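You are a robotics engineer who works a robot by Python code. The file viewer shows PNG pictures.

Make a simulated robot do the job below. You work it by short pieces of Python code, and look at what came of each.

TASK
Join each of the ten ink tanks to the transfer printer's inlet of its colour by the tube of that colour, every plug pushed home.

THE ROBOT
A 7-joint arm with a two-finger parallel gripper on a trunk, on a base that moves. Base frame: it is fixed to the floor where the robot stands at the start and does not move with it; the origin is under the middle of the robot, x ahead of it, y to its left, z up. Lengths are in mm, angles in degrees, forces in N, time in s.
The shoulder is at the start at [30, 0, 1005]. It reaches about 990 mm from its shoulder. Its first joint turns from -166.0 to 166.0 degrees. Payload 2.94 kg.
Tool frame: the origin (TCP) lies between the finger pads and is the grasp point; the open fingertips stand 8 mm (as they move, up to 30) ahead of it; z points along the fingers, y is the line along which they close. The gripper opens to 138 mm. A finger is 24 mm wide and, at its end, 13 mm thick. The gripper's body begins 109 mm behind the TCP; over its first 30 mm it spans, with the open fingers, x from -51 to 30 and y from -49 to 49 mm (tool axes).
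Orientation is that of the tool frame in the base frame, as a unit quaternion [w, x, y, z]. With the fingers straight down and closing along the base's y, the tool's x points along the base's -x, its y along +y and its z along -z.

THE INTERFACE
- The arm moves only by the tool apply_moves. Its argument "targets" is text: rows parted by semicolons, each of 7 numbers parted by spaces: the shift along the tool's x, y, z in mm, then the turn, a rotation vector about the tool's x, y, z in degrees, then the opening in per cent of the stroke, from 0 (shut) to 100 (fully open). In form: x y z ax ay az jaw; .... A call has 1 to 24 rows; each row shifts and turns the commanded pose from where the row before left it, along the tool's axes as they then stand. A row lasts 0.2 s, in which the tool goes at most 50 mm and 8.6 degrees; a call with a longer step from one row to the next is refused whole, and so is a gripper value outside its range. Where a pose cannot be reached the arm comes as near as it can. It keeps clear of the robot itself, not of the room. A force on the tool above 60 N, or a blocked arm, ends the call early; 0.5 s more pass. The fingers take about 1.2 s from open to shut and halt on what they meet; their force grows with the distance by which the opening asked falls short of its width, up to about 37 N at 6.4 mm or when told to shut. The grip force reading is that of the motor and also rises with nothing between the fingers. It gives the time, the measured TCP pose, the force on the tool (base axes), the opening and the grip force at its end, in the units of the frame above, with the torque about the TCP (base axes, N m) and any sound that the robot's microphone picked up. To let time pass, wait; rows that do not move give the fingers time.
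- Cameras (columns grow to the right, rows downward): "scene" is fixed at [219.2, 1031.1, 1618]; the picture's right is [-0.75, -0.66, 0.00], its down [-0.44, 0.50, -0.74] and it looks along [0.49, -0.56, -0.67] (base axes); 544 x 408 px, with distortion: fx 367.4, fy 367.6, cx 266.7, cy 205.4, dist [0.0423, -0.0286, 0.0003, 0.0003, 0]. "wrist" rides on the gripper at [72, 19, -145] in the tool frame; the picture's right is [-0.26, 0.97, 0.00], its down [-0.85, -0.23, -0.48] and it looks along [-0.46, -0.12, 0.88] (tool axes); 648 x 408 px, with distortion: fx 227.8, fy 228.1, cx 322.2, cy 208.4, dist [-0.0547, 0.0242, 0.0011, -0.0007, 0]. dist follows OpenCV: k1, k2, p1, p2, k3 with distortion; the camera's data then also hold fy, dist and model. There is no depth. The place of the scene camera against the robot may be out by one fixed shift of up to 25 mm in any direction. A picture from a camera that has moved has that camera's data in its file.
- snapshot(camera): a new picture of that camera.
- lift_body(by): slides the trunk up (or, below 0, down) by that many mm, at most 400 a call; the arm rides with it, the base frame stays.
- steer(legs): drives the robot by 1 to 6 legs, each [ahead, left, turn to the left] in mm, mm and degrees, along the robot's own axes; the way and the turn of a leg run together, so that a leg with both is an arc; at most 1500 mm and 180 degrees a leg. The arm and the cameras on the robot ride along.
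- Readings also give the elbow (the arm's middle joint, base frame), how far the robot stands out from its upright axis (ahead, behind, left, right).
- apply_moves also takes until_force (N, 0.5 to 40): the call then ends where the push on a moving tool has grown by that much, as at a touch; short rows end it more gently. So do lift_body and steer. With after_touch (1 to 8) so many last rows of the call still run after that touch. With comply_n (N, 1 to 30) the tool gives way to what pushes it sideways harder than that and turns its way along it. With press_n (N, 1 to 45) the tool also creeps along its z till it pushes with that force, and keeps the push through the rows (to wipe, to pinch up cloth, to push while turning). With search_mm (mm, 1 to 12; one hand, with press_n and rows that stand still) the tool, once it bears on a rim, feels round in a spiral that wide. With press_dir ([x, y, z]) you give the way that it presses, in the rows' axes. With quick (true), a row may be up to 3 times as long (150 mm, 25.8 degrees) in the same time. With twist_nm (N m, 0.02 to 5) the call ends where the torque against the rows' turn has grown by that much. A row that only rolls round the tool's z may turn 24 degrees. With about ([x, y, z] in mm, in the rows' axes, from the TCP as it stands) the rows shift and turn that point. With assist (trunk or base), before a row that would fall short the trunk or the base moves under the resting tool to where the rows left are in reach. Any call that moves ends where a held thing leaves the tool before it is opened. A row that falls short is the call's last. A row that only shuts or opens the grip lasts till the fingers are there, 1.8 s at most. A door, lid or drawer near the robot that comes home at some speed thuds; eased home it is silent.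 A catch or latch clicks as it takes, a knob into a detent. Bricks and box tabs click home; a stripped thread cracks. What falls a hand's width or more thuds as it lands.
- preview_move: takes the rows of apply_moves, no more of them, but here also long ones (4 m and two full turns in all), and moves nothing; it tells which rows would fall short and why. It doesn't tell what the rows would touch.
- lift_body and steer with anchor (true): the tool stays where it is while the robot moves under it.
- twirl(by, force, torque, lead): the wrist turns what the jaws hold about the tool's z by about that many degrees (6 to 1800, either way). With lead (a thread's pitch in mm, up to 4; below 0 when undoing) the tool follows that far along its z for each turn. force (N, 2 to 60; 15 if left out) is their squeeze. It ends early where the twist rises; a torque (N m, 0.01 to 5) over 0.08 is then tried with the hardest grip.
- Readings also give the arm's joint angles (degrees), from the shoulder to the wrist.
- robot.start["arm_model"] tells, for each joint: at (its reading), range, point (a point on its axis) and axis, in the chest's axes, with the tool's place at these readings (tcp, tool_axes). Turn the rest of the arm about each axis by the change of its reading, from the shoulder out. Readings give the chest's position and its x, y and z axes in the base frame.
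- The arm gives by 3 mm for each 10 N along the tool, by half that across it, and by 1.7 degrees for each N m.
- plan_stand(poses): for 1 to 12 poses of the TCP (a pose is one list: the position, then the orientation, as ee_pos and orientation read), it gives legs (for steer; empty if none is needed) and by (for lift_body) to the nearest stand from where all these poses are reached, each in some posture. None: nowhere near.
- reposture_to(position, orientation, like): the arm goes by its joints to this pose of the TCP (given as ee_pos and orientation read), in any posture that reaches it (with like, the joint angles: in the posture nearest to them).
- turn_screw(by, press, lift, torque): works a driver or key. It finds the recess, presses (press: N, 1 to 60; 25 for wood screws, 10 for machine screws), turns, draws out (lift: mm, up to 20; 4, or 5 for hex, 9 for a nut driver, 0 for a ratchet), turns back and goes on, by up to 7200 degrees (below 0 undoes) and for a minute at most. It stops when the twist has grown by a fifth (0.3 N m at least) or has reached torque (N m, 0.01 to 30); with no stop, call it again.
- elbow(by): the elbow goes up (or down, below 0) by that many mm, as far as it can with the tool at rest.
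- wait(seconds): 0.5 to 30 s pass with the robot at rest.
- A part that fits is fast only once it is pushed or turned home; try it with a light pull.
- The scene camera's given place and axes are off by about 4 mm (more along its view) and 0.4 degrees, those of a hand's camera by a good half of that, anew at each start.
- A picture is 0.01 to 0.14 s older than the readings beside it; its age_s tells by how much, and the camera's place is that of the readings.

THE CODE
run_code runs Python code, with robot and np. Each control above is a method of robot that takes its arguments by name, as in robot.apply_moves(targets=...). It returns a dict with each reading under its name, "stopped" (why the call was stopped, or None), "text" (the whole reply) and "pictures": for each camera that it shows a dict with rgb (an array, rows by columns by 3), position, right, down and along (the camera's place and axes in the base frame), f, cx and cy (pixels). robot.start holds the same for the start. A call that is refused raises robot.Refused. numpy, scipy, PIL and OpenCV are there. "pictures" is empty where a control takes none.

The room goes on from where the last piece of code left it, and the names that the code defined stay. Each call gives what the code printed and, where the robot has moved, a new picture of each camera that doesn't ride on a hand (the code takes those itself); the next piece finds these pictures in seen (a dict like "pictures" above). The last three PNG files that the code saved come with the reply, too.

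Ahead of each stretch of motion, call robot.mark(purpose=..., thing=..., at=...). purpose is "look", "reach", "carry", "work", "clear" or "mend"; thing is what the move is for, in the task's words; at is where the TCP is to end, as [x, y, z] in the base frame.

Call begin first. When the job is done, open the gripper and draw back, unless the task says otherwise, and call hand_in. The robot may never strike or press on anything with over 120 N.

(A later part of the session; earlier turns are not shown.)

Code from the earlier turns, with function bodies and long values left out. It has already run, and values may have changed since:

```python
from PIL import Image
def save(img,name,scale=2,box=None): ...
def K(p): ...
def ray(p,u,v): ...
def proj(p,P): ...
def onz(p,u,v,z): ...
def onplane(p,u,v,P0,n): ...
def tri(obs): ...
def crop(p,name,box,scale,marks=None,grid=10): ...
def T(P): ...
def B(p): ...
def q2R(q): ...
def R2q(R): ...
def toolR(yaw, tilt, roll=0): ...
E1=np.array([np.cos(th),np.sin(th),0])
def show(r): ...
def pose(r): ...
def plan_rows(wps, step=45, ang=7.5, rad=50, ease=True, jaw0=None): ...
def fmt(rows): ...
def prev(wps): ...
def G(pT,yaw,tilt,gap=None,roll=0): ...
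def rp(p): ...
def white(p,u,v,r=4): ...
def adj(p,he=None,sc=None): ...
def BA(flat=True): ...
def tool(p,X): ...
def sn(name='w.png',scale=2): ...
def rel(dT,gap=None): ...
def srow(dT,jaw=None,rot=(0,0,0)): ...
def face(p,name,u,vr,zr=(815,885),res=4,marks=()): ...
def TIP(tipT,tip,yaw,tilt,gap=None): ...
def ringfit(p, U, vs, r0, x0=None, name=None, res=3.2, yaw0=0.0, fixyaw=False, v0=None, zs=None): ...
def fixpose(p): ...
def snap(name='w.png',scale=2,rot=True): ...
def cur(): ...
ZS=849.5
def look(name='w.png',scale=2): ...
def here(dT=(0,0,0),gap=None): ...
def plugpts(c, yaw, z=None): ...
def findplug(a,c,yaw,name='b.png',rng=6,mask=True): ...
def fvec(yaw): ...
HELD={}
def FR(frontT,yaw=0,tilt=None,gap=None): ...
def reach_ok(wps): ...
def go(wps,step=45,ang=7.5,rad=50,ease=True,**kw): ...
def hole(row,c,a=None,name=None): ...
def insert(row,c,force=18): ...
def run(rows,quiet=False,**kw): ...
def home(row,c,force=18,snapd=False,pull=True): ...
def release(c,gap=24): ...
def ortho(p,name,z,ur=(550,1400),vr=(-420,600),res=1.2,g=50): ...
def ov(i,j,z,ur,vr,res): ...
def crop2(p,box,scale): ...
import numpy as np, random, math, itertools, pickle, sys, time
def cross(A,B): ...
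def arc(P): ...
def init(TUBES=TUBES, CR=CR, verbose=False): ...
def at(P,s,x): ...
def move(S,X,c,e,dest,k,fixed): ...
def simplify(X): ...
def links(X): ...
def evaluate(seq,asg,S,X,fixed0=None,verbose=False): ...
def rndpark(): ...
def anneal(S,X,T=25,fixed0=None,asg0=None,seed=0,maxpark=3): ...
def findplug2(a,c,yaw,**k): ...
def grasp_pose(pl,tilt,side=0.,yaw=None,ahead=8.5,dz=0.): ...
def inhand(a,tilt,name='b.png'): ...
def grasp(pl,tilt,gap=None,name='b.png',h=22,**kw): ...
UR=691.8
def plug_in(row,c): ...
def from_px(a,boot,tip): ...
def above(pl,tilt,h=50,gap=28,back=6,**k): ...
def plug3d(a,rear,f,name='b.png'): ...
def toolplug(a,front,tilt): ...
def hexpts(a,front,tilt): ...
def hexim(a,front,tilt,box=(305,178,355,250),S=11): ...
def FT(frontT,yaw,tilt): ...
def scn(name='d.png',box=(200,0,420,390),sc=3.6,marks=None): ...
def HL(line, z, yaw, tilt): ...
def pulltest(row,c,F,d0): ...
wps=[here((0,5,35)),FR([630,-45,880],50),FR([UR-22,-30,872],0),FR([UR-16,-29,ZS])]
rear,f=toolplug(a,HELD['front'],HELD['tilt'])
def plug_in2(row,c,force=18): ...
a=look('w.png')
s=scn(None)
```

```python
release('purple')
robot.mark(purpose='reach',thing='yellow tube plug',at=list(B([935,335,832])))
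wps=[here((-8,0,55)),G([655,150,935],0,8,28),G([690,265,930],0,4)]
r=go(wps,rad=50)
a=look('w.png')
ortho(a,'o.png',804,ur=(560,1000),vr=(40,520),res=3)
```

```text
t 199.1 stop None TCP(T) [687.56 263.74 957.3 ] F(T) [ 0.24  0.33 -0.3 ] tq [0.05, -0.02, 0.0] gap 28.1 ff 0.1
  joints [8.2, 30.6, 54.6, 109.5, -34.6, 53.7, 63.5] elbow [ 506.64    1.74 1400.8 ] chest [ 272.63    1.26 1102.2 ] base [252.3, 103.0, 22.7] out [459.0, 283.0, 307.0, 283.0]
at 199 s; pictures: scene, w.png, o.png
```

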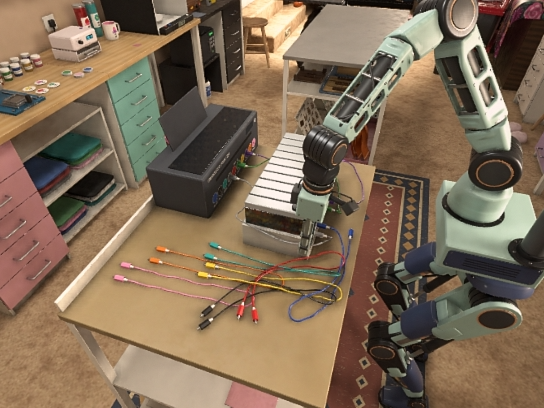

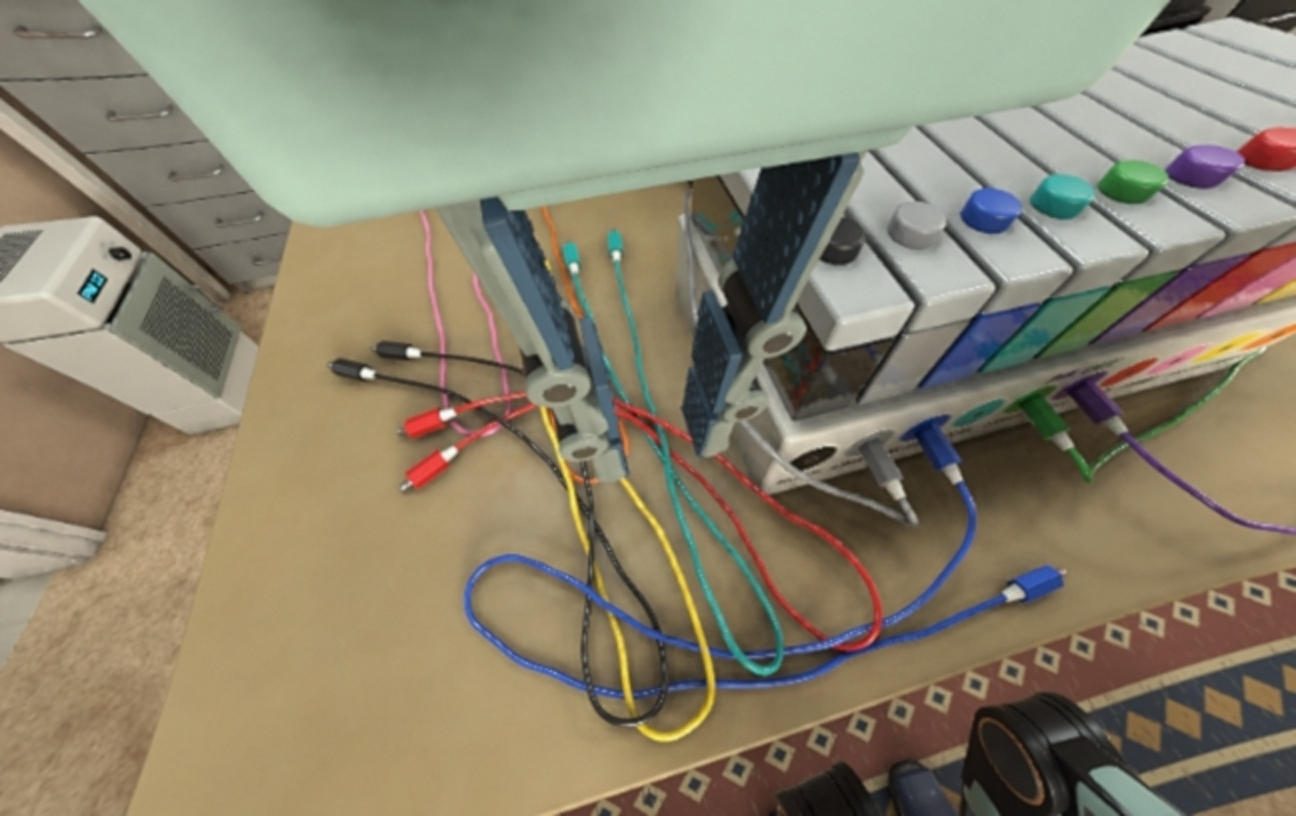

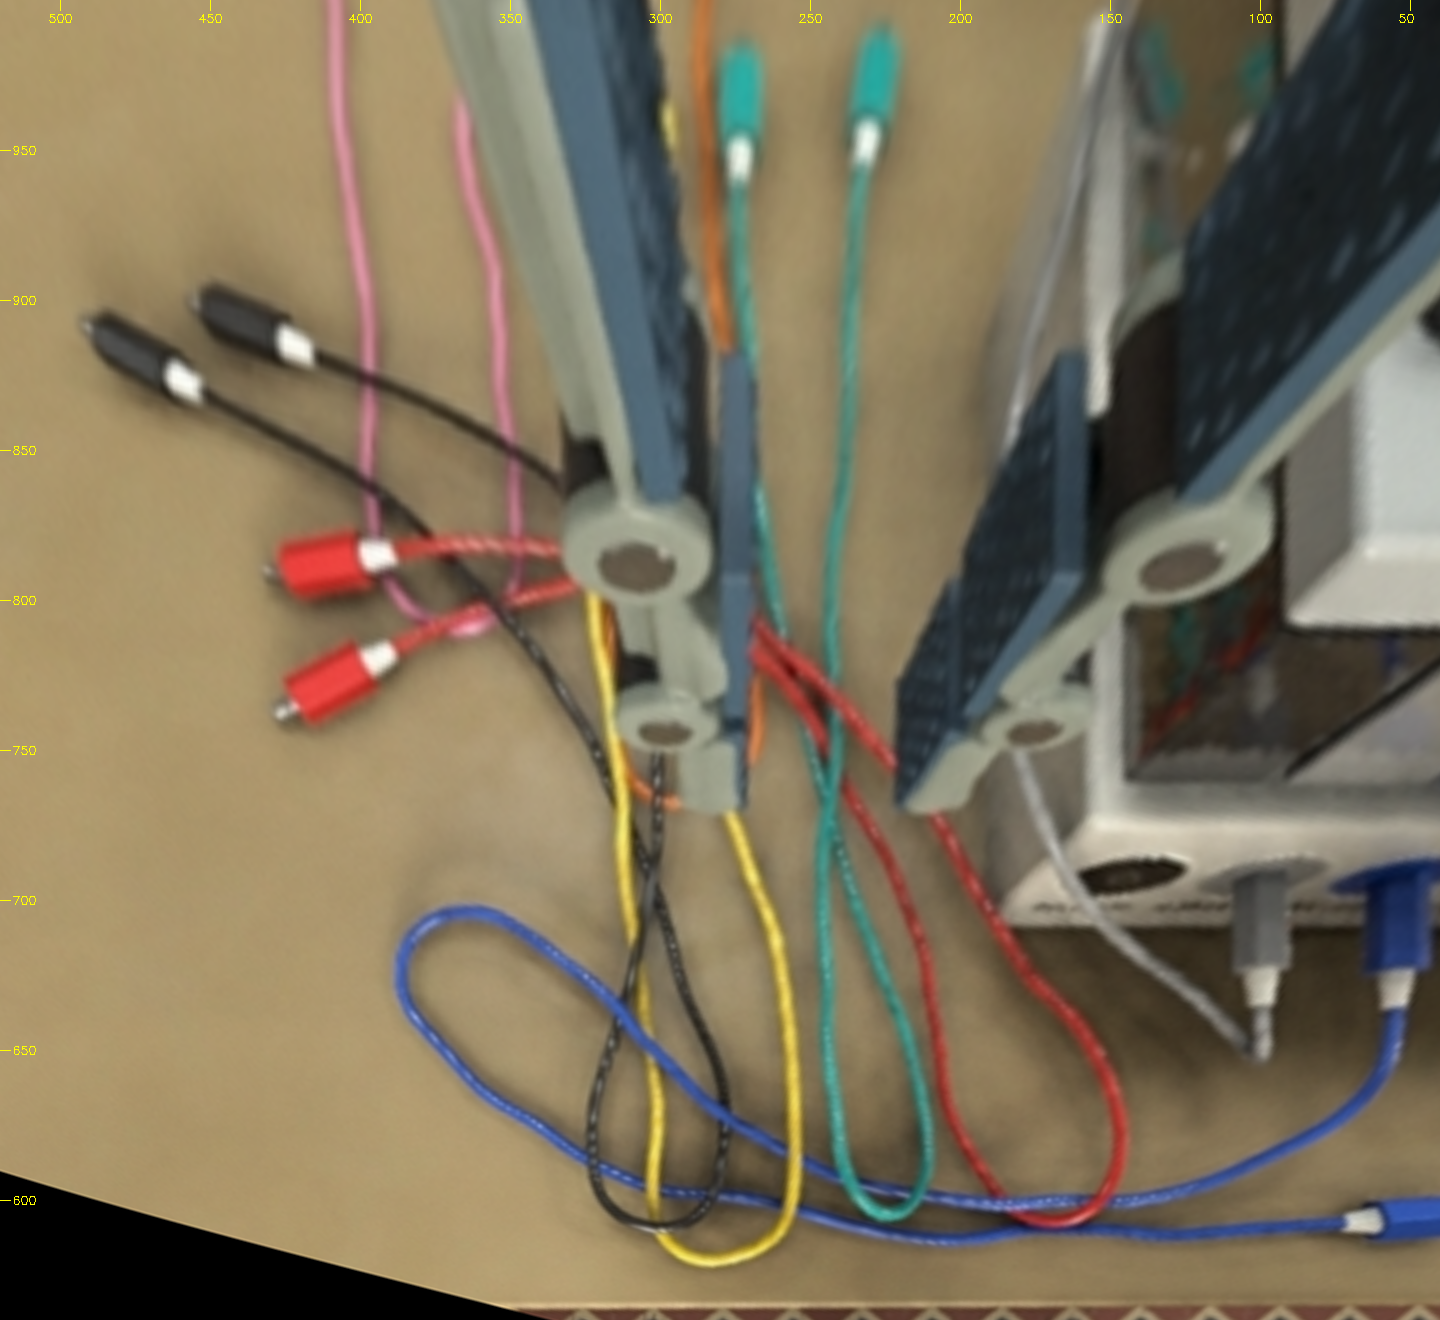

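```python
crop(a,'c.png',(270,230,370,380),10)
crop(a,'d.png',(350,280,460,360),12)
crop(a,'e.png',(195,165,345,260),9)
```

```text
at 199 s; pictures: c.png, d.png, e.png
```

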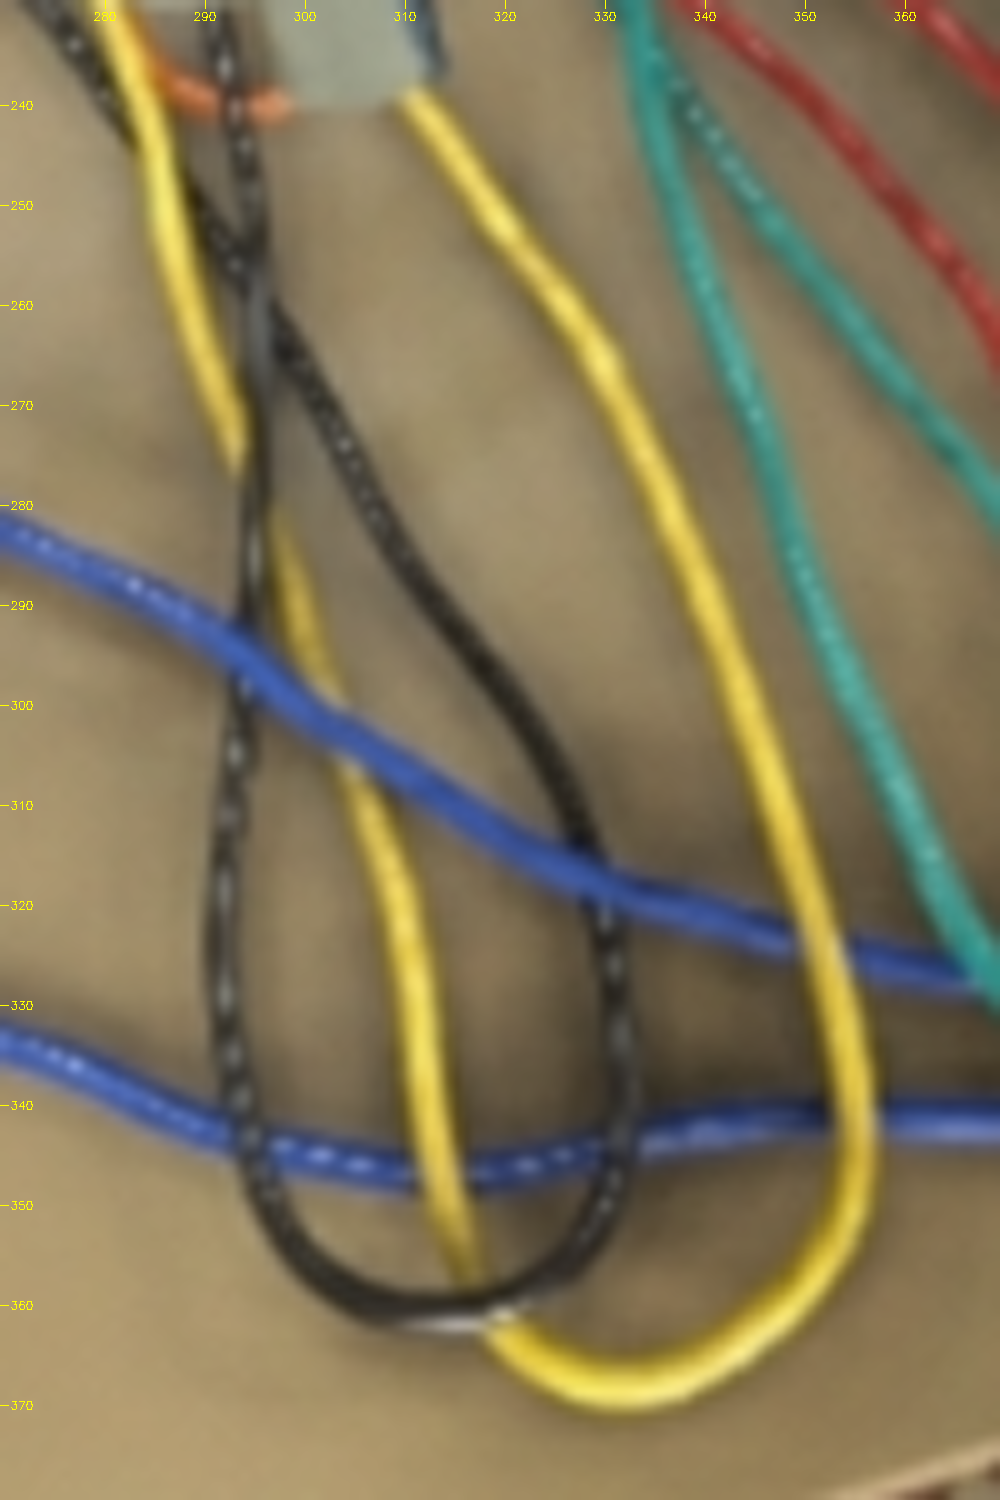

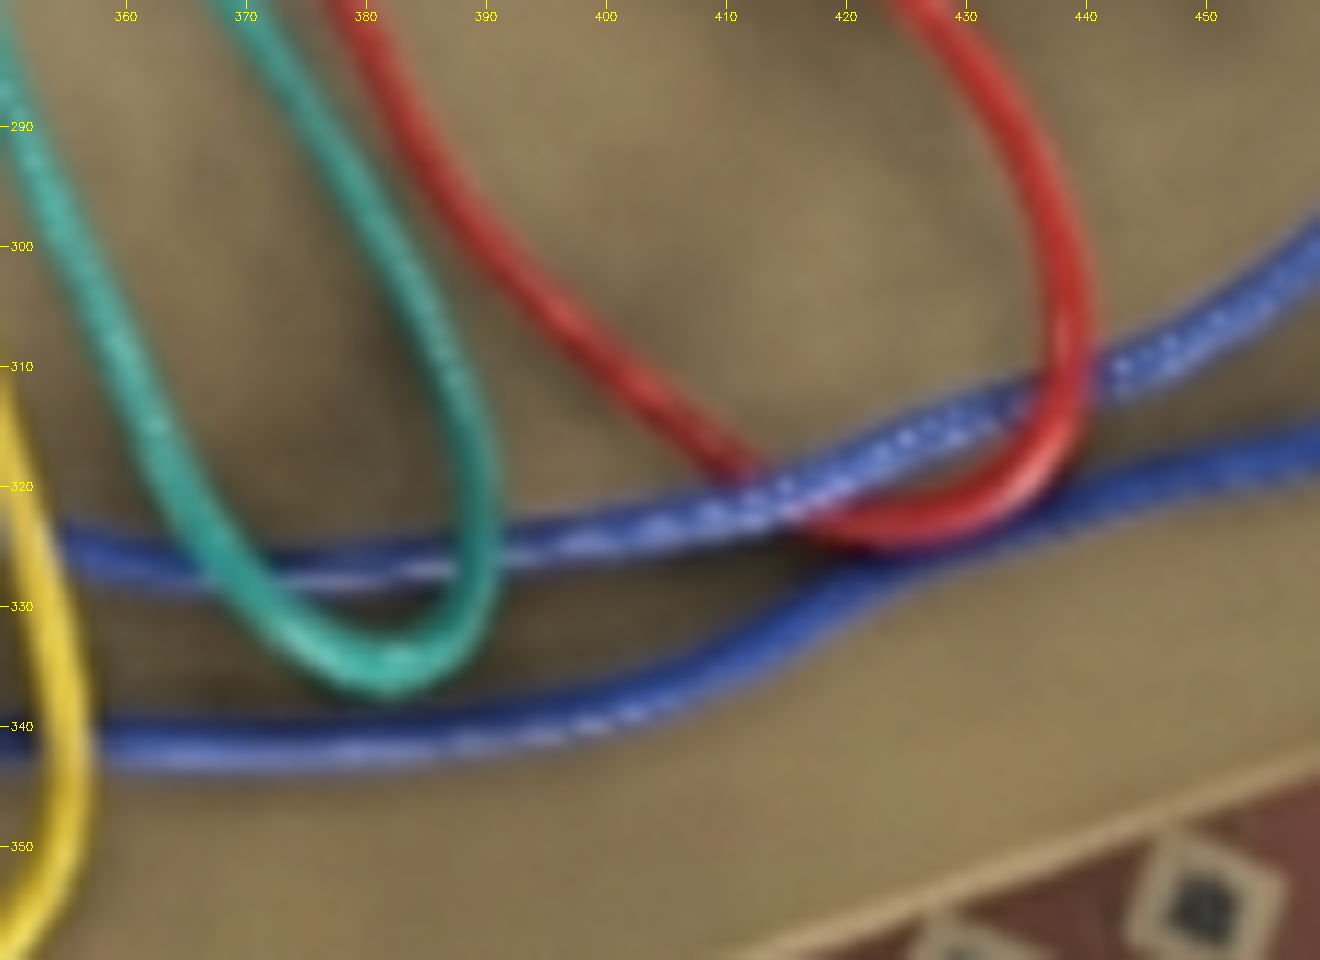

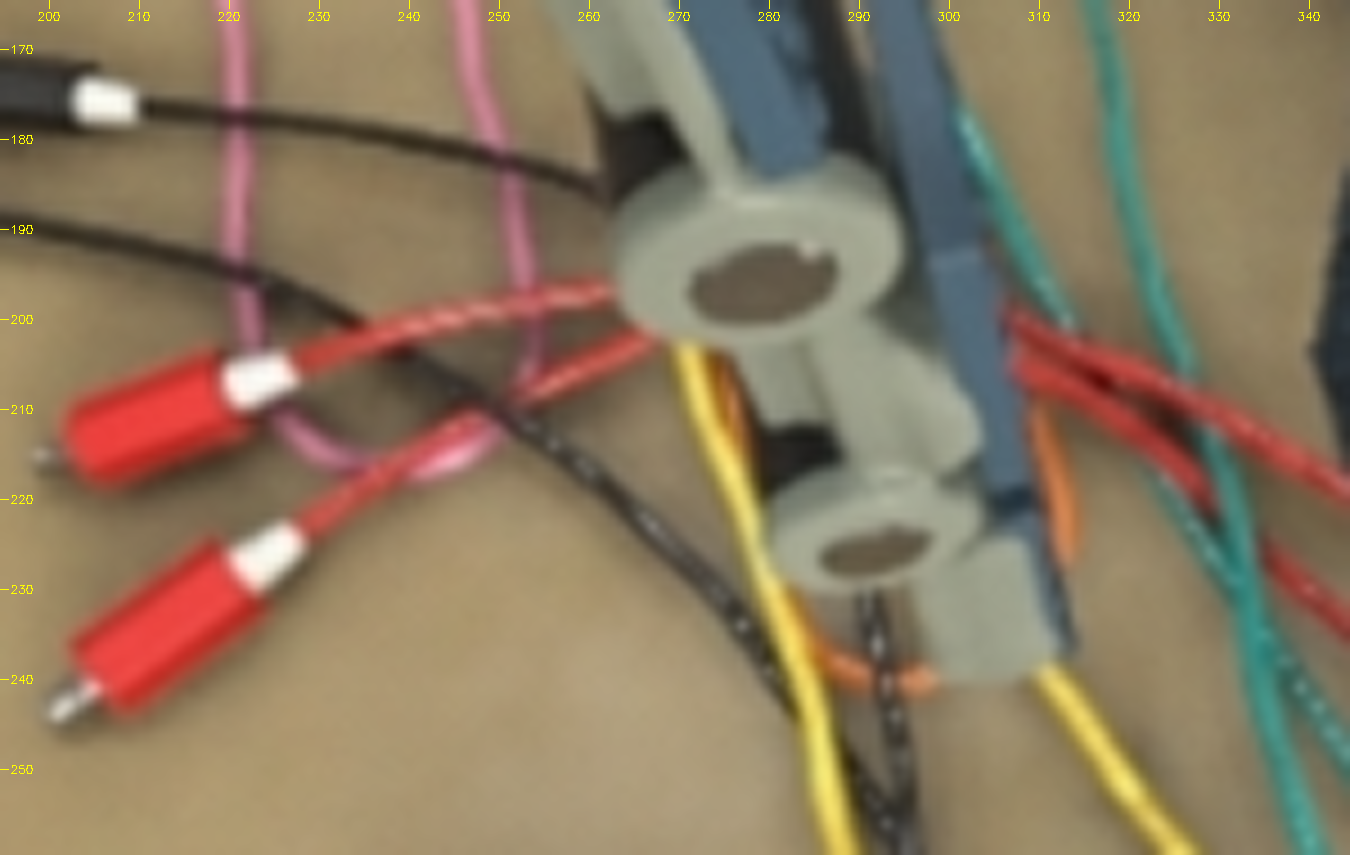

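```python
pl=np.array([937,337,3.])
wps=[G([830,320,915],2,12),above(pl,15,h=42,gap=26)]
r=go(wps,rad=60)
a=look('w.png')
pl=findplug2(a,pl[:2],pl[2],mask=False)
```

```text
t 201.2 stop None TCP(T) [932.25 338.41 877.5 ] F(T) [ 0.49  0.67 -0.2 ] tq [-0.03, -0.01, -0.01] gap 26.2 ff 0.1
  joints [-10.9, 63.8, 41.6, 59.6, -51.9, 59.1, 51.7] elbow [ 627.05   88.34 1237.7 ] chest [ 271.86    0.71 1103.3 ] base [252.3, 103.0, 22.7] out [683.0, 283.0, 375.0, 283.0]
plug rear [938.75 334.    -2.25] score 3.45
plug rear [935.75 334.75   2.25] score 3.71
at 201 s; pictures: scene, w.png, b.png
```

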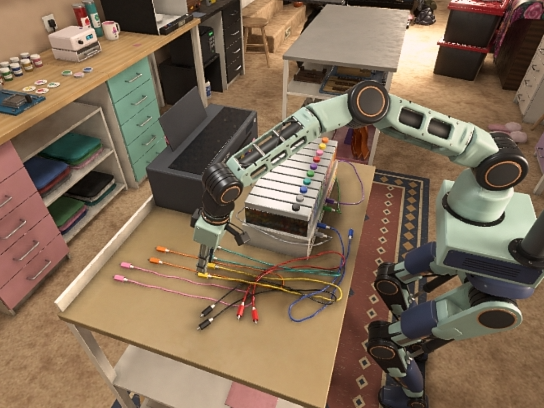

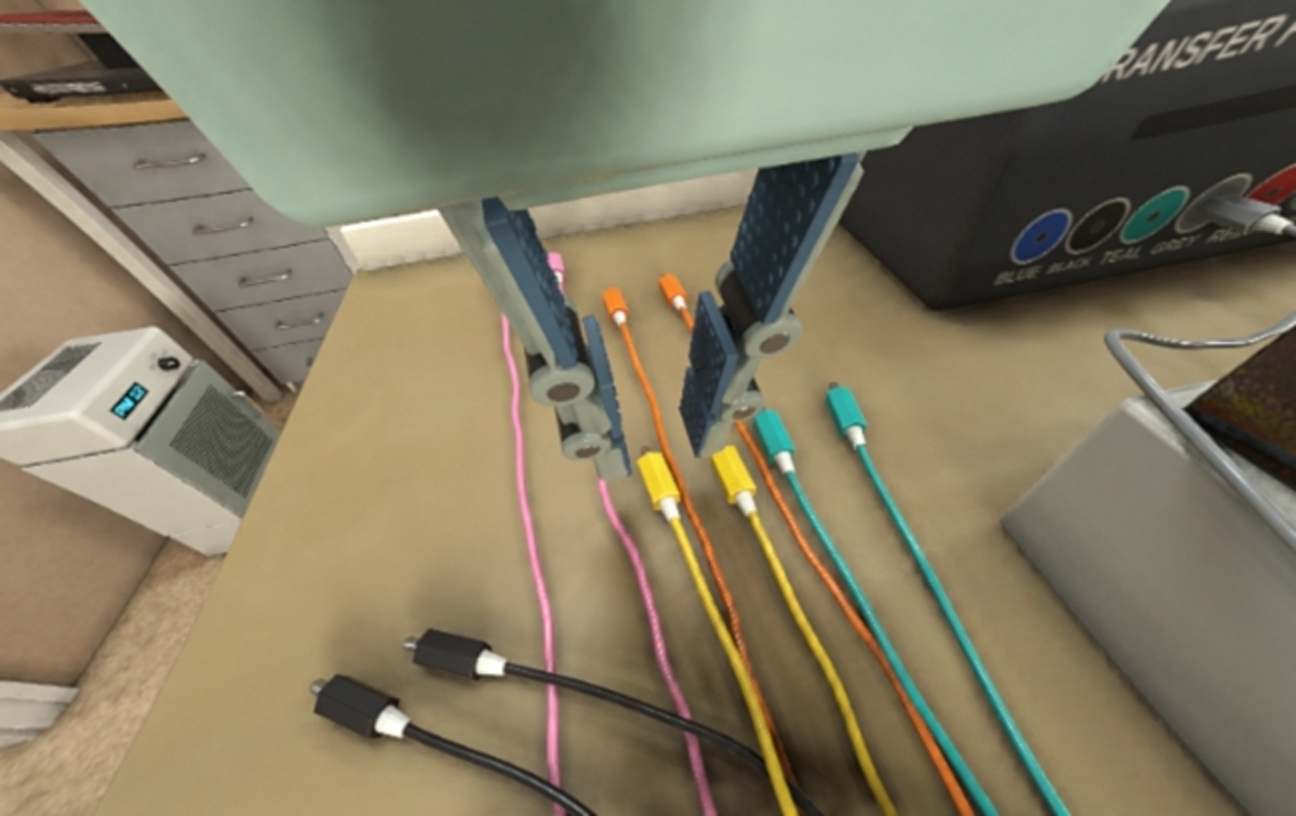

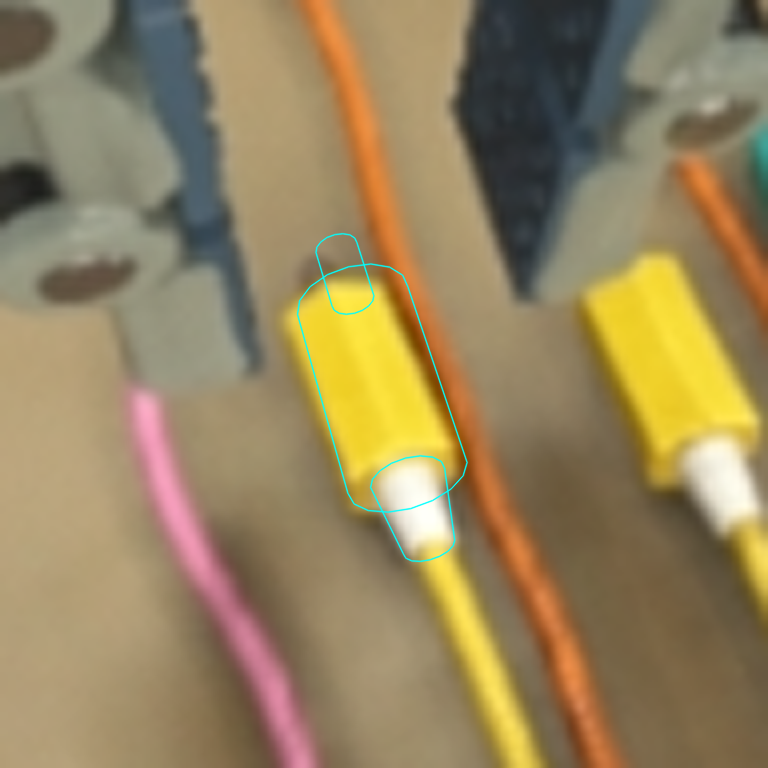

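```python
pl=np.array([935.5,335.5,5.5])
a=grasp(pl,11,gap=26,dz=1.5,side=3);print(HELD)
```

```text
t 203.0 stop None TCP(T) [935.62 340.61 834.2 ] F(T) [0.17 0.15 0.4 ] tq [0.01, 0.0, -0.03] gap 15.2 ff 37.1
  joints [-12.6, 70.9, 41.6, 51.2, -50.1, 61.6, 44.7] elbow [ 639.1   103.74 1199.1 ] chest [ 271.86    0.71 1103.2 ] base [252.4, 103.0, 22.7] out [696.0, 283.0, 378.0, 283.0]
grasp err [ 0.79  0.21 -1.12]
plug rear [936.04 338.23  -2.06] score 4.13
front in tool [-18.42  -2.32  31.1 ] yaw diff -7.5
{'tilt': 11, 'front': array([-18.42,  -2.  ,  31.1 ])}
at 203 s; pictures: scene, b.png
```

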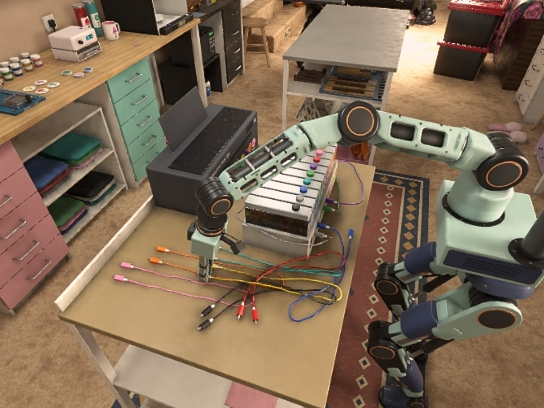

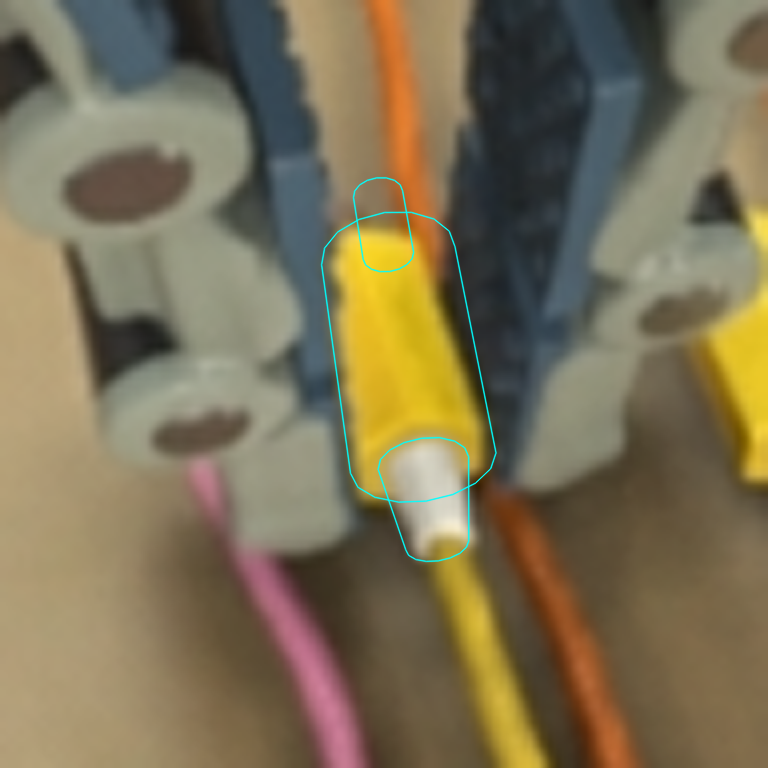

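```python
endp=np.array([620,462,806.8])+fvec(165)*27
wA=[here((-8,2,35)),FR([905,400,915],35,tilt=22)]
wB=[FR([800,495,935],75,tilt=22),FR([670,520,885],130,tilt=15),FR(endp+[0,3,18],165),FR(endp,165)]
prev(wA+wB)
robot.mark(purpose='carry',thing='yellow tube, laid aside off the black and red tubes',at=list(wB[-1][0]))
r=go(wA,step=30,rad=25)
a=look('w.png')
```

```text
preview: every row is in reach
t 205.1 stop None TCP(T) [876.98 384.47 936.  ] F(T) [-0.28 -0.43 -0.8 ] tq [0.04, 0.02, -0.04] gap 15.2 ff 37.2
  joints [-3.7, 54.2, 51.1, 77.8, -54.9, 48.8, 31.1] elbow [ 601.55   53.77 1298.4 ] chest [ 272.73    0.47 1104.  ] base [252.4, 103.0, 22.7] out [638.0, 283.0, 407.0, 283.0]
at 205 s; pictures: scene, w.png
```

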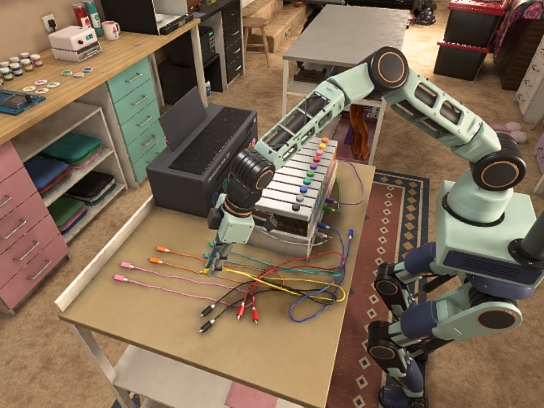

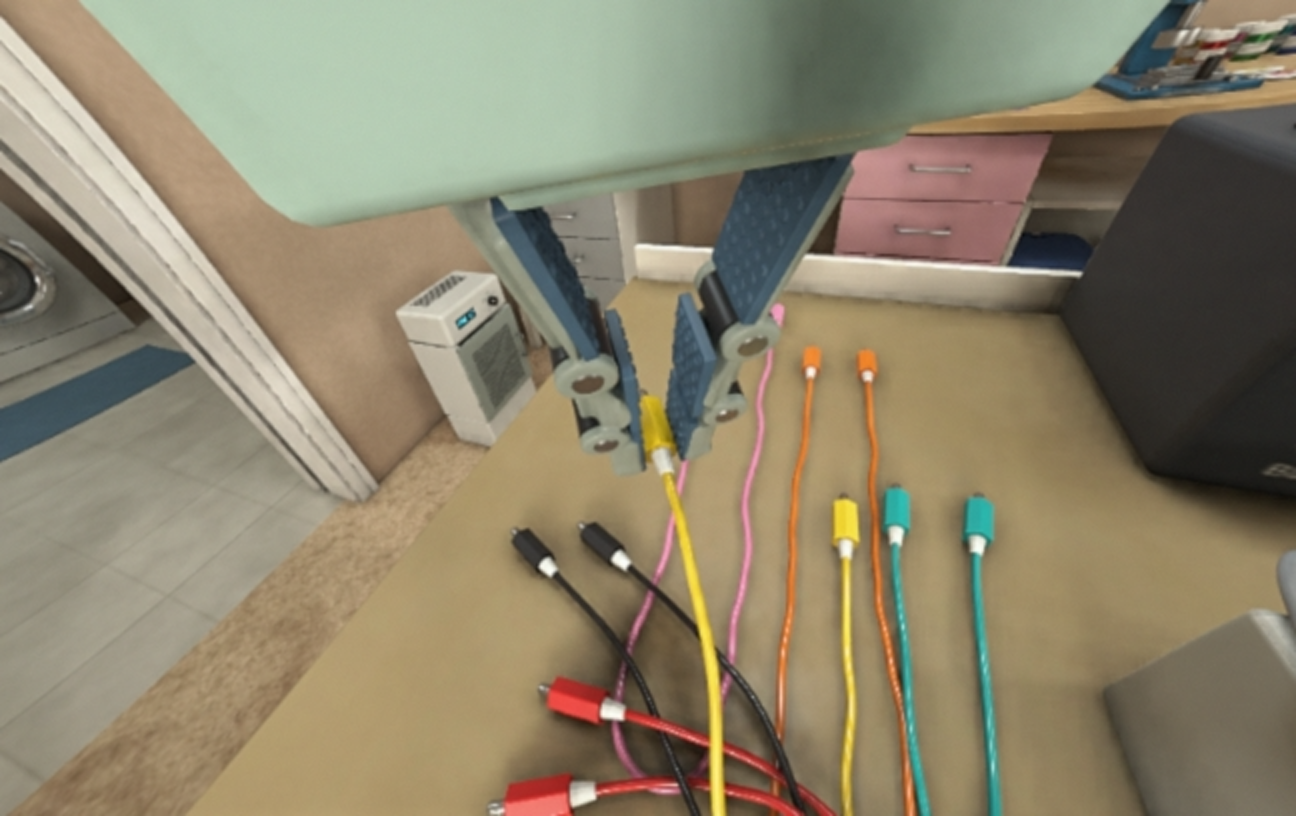

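```python
r=go(wB,step=32,rad=50)
a=look('w.png')
s=scn(None);ortho(s,'o.png',804,ur=(540,1000),vr=(0,560),res=2.5)
```

```text
t 209.7 stop None TCP(T) [616.16 459.65 834.5 ] F(T) [-0.56  0.22  0.6 ] tq [-0.02, 0.03, -0.03] gap 15.2 ff 37.2
  joints [-11.4, 75.3, 71.8, 83.5, -61.4, 71.7, -77.7] elbow [ 640.32  107.03 1186.4 ] chest [ 273.65    3.55 1105.6 ] base [252.4, 103.0, 22.7] out [466.0, 283.0, 502.0, 283.0]
at 210 s; pictures: scene, w.png, o.png
```

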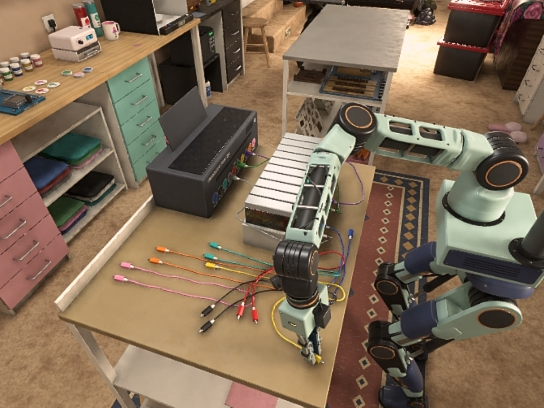

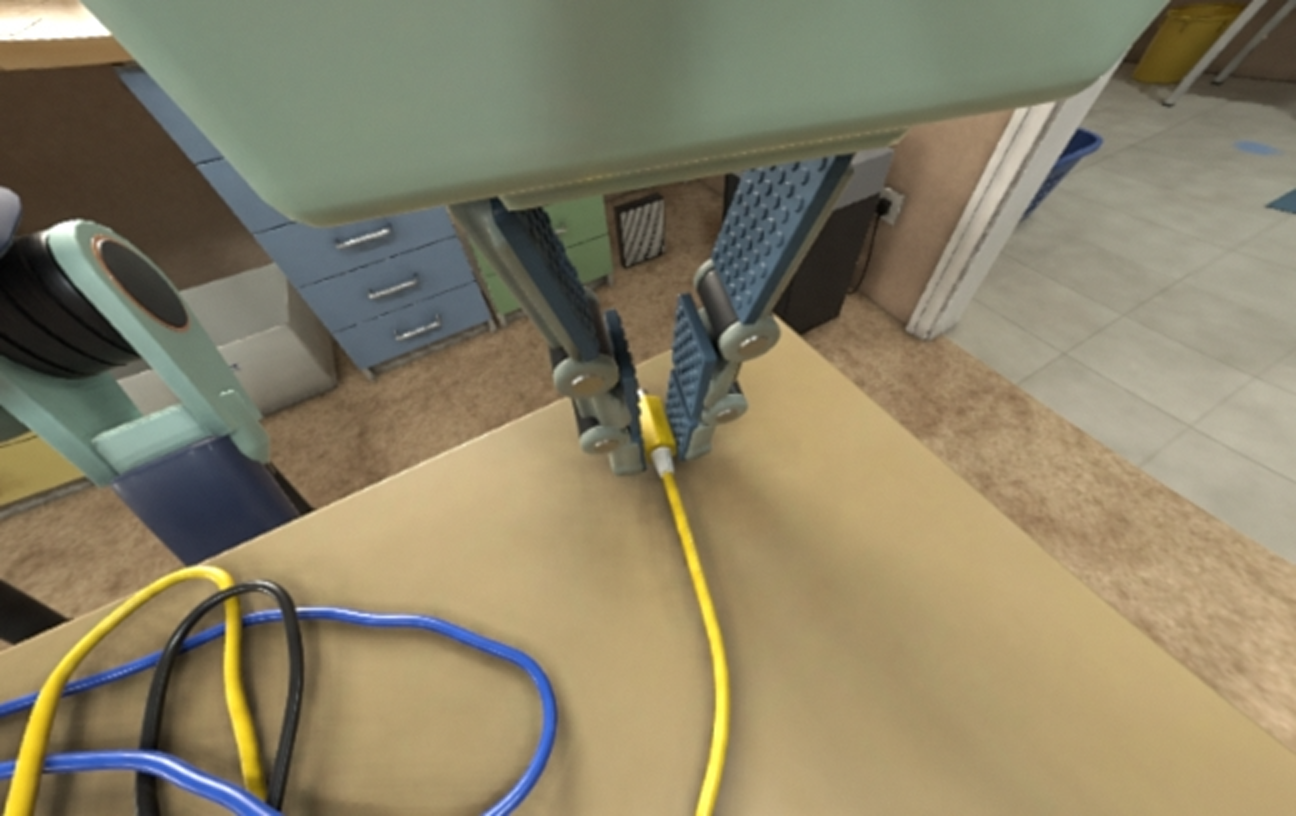

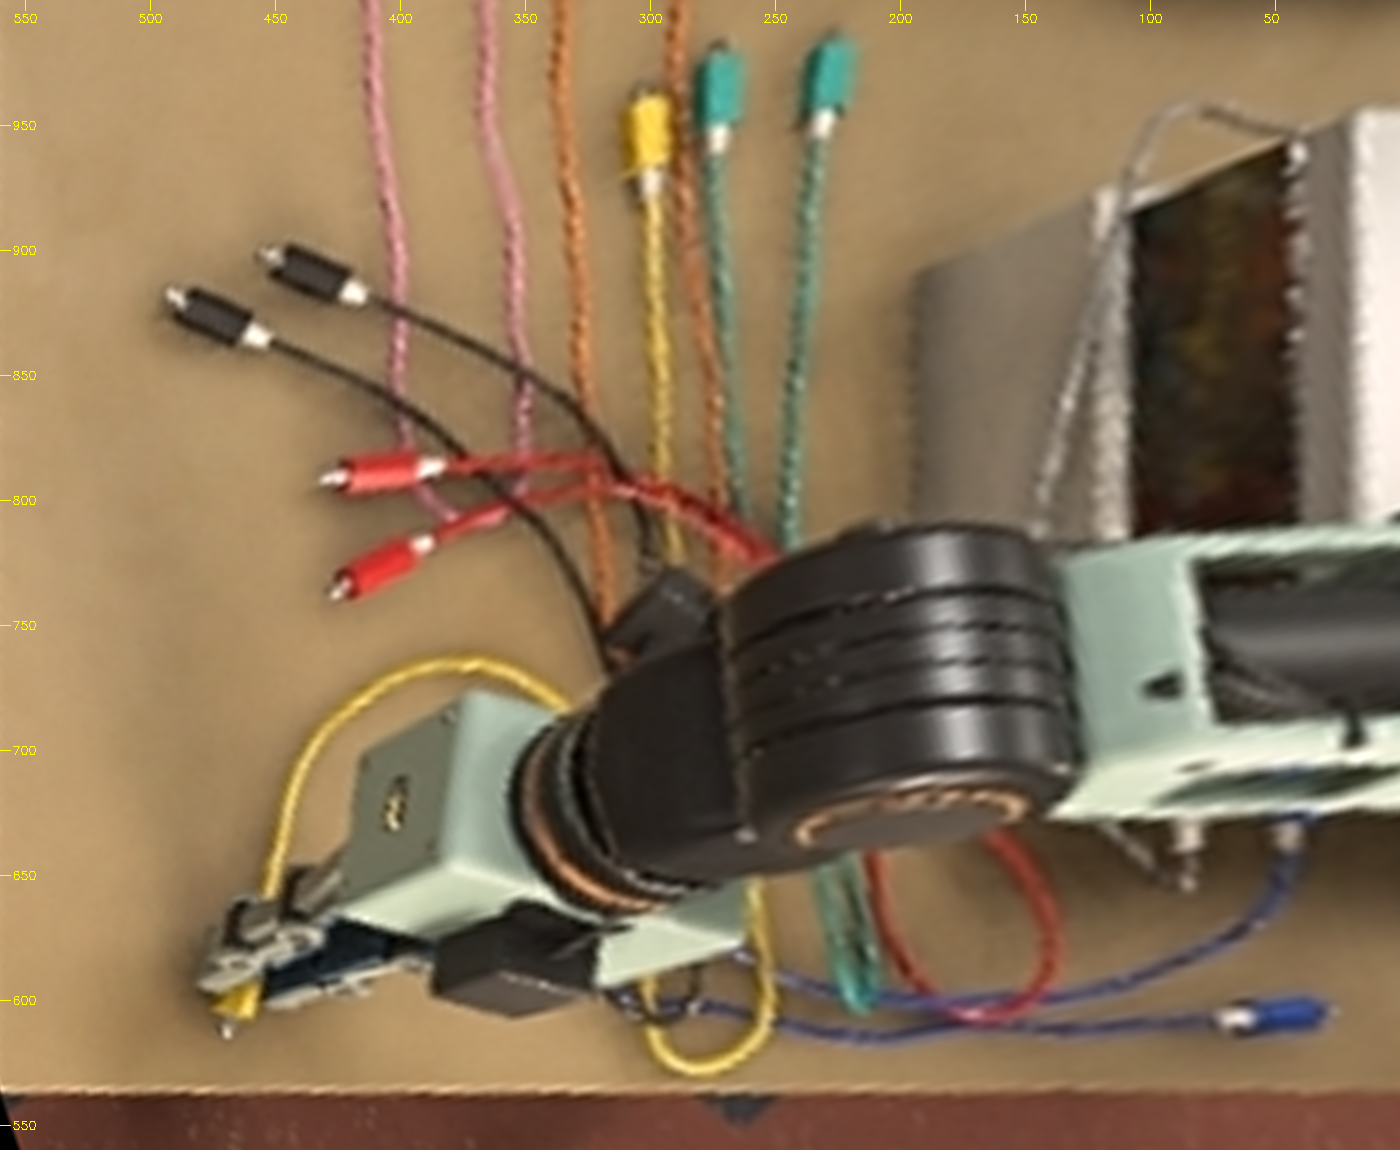

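```python
release('yellow')
pl=np.array([868,461,68.])
robot.mark(purpose='reach',thing='black tube plug',at=list(grasp_pose(pl,14,dz=-1.3)[0]))
wps=[here((3,0,40)),G([750,465,895],115,12,24),above(pl,14,h=42,gap=24)]
r=go(wps,rad=45)
a=look('w.png')
pl=findplug2(a,pl[:2],pl[2],mask=False)
```

```text
t 213.9 stop None TCP(T) [866.66 454.76 873.3 ] F(T) [ 0.41  0.48 -0.2 ] tq [0.01, -0.02, -0.03] gap 23.8 ff 0.1
  joints [-13.5, 72.4, 58.2, 52.6, -53.0, 63.8, -11.2] elbow [ 633.66  114.03 1193.4 ] chest [ 272.33    1.6  1102.5 ] base [252.3, 103.0, 22.7] out [642.0, 283.0, 473.0, 283.0]
plug rear [869.  464.5  65. ] score 1.66
plug rear [868.   461.25  61.25] score 1.52
at 214 s; pictures: scene, w.png, b.png
```

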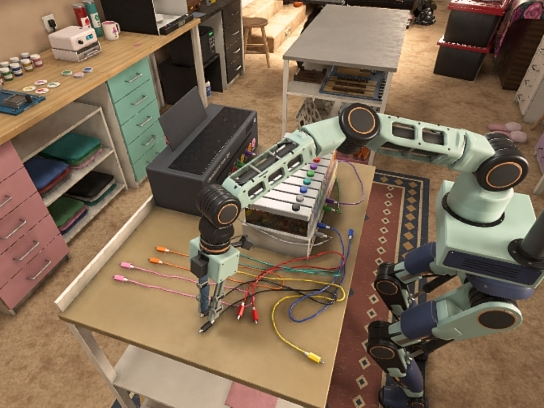

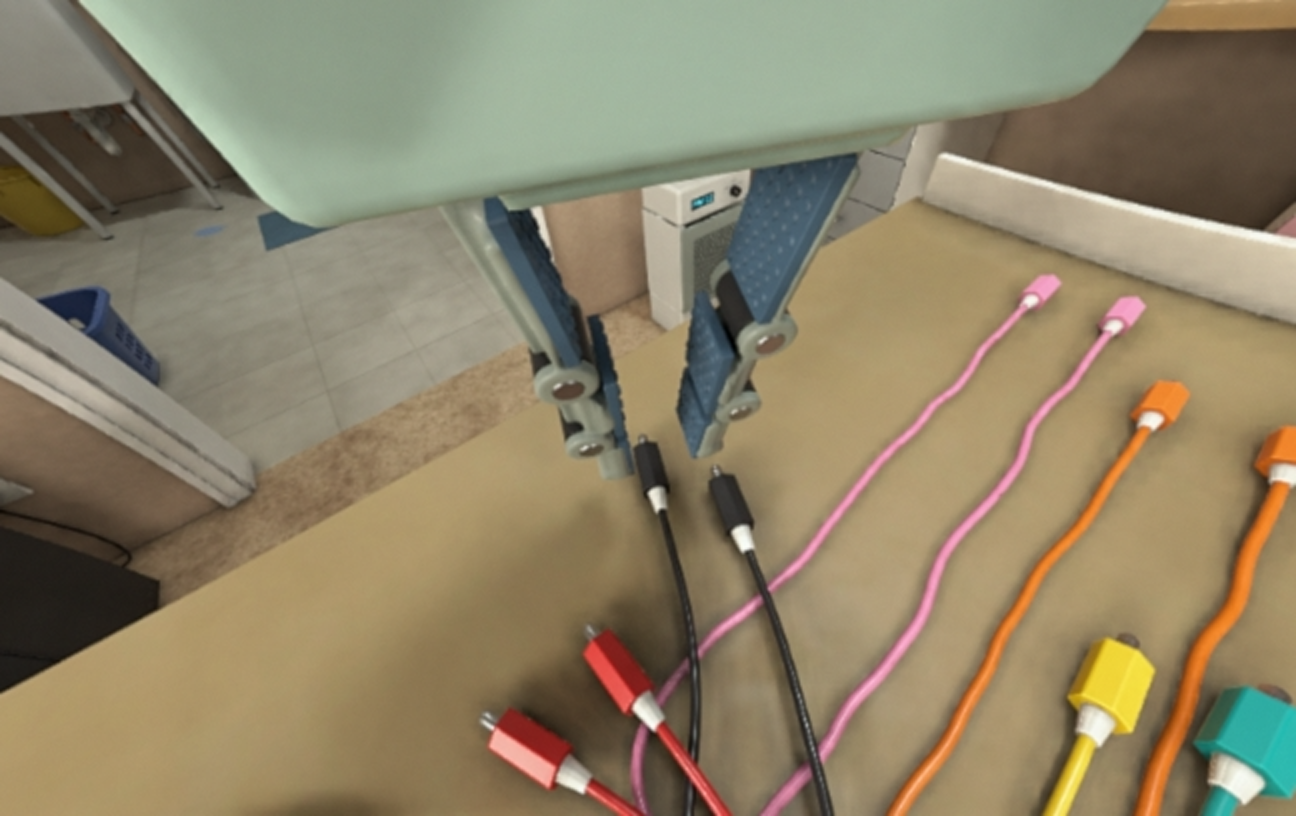

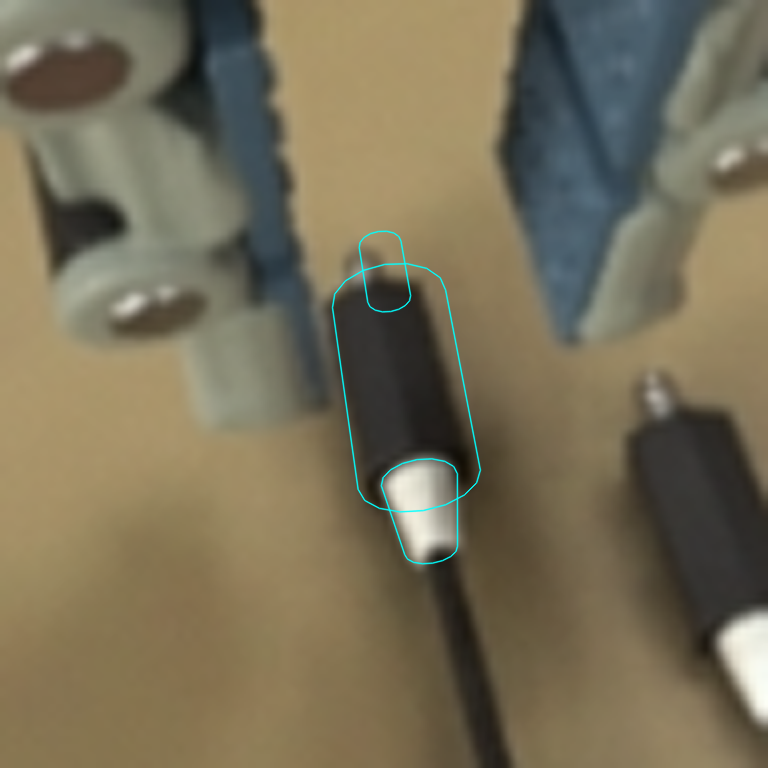

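```python
pl=np.array([867.8,461.3,66.5])
a=grasp(pl,14,gap=24,dz=-1.5);print(HELD)
wA=[here((-3,2,35)),FT([810,525,900],68,25),FT([745,510,1010],70,42),FT([710,440,1110],72,55)]
robot.mark(purpose='carry',thing='black tube plug',at=list(FR([UR-16,166,ZS])[0]))
r=go(wA,step=30,rad=50)
s=scn(None);crop(s,'e.png',(190,190,380,360),7)
```

```text
t 215.8 stop None TCP(T) [866.1  464.58 831.6 ] F(T) [-0.06 -0.41  0.6 ] tq [-0.03, 0.02, -0.02] gap 15.3 ff 36.6
  joints [-15.2, 76.1, 57.1, 51.1, -55.1, 61.0, -9.1] elbow [ 637.23  127.15 1169.1 ] chest [ 274.11    1.2  1101.8 ] base [252.4, 103.0, 22.7] out [641.0, 283.0, 481.0, 283.0]
grasp err [-1.13  1.14 -0.25]
plug rear [866.14 461.22  57.64] score 1.50
front in tool [-16.72  -1.84  30.08] yaw diff -9.0
{'tilt': 14, 'front': array([-16.72,  -2.  ,  30.08])}
t 219.0 stop None TCP(T) [ 695.33  409.76 1116.1 ] F(T) [ 0.13 -0.48  0.5 ] tq [0.04, 0.0, 0.01] gap 15.3 ff 37.0
  joints [38.8, 42.5, 92.6, 119.9, -56.0, 15.6, 11.5] elbow [ 516.81 -119.39 1370.4 ] chest [ 272.61    2.56 1103.1 ] base [252.4, 103.0, 22.7] out [457.0, 283.0, 437.0, 283.0]
at 219 s; pictures: scene, b.png, e.png
```

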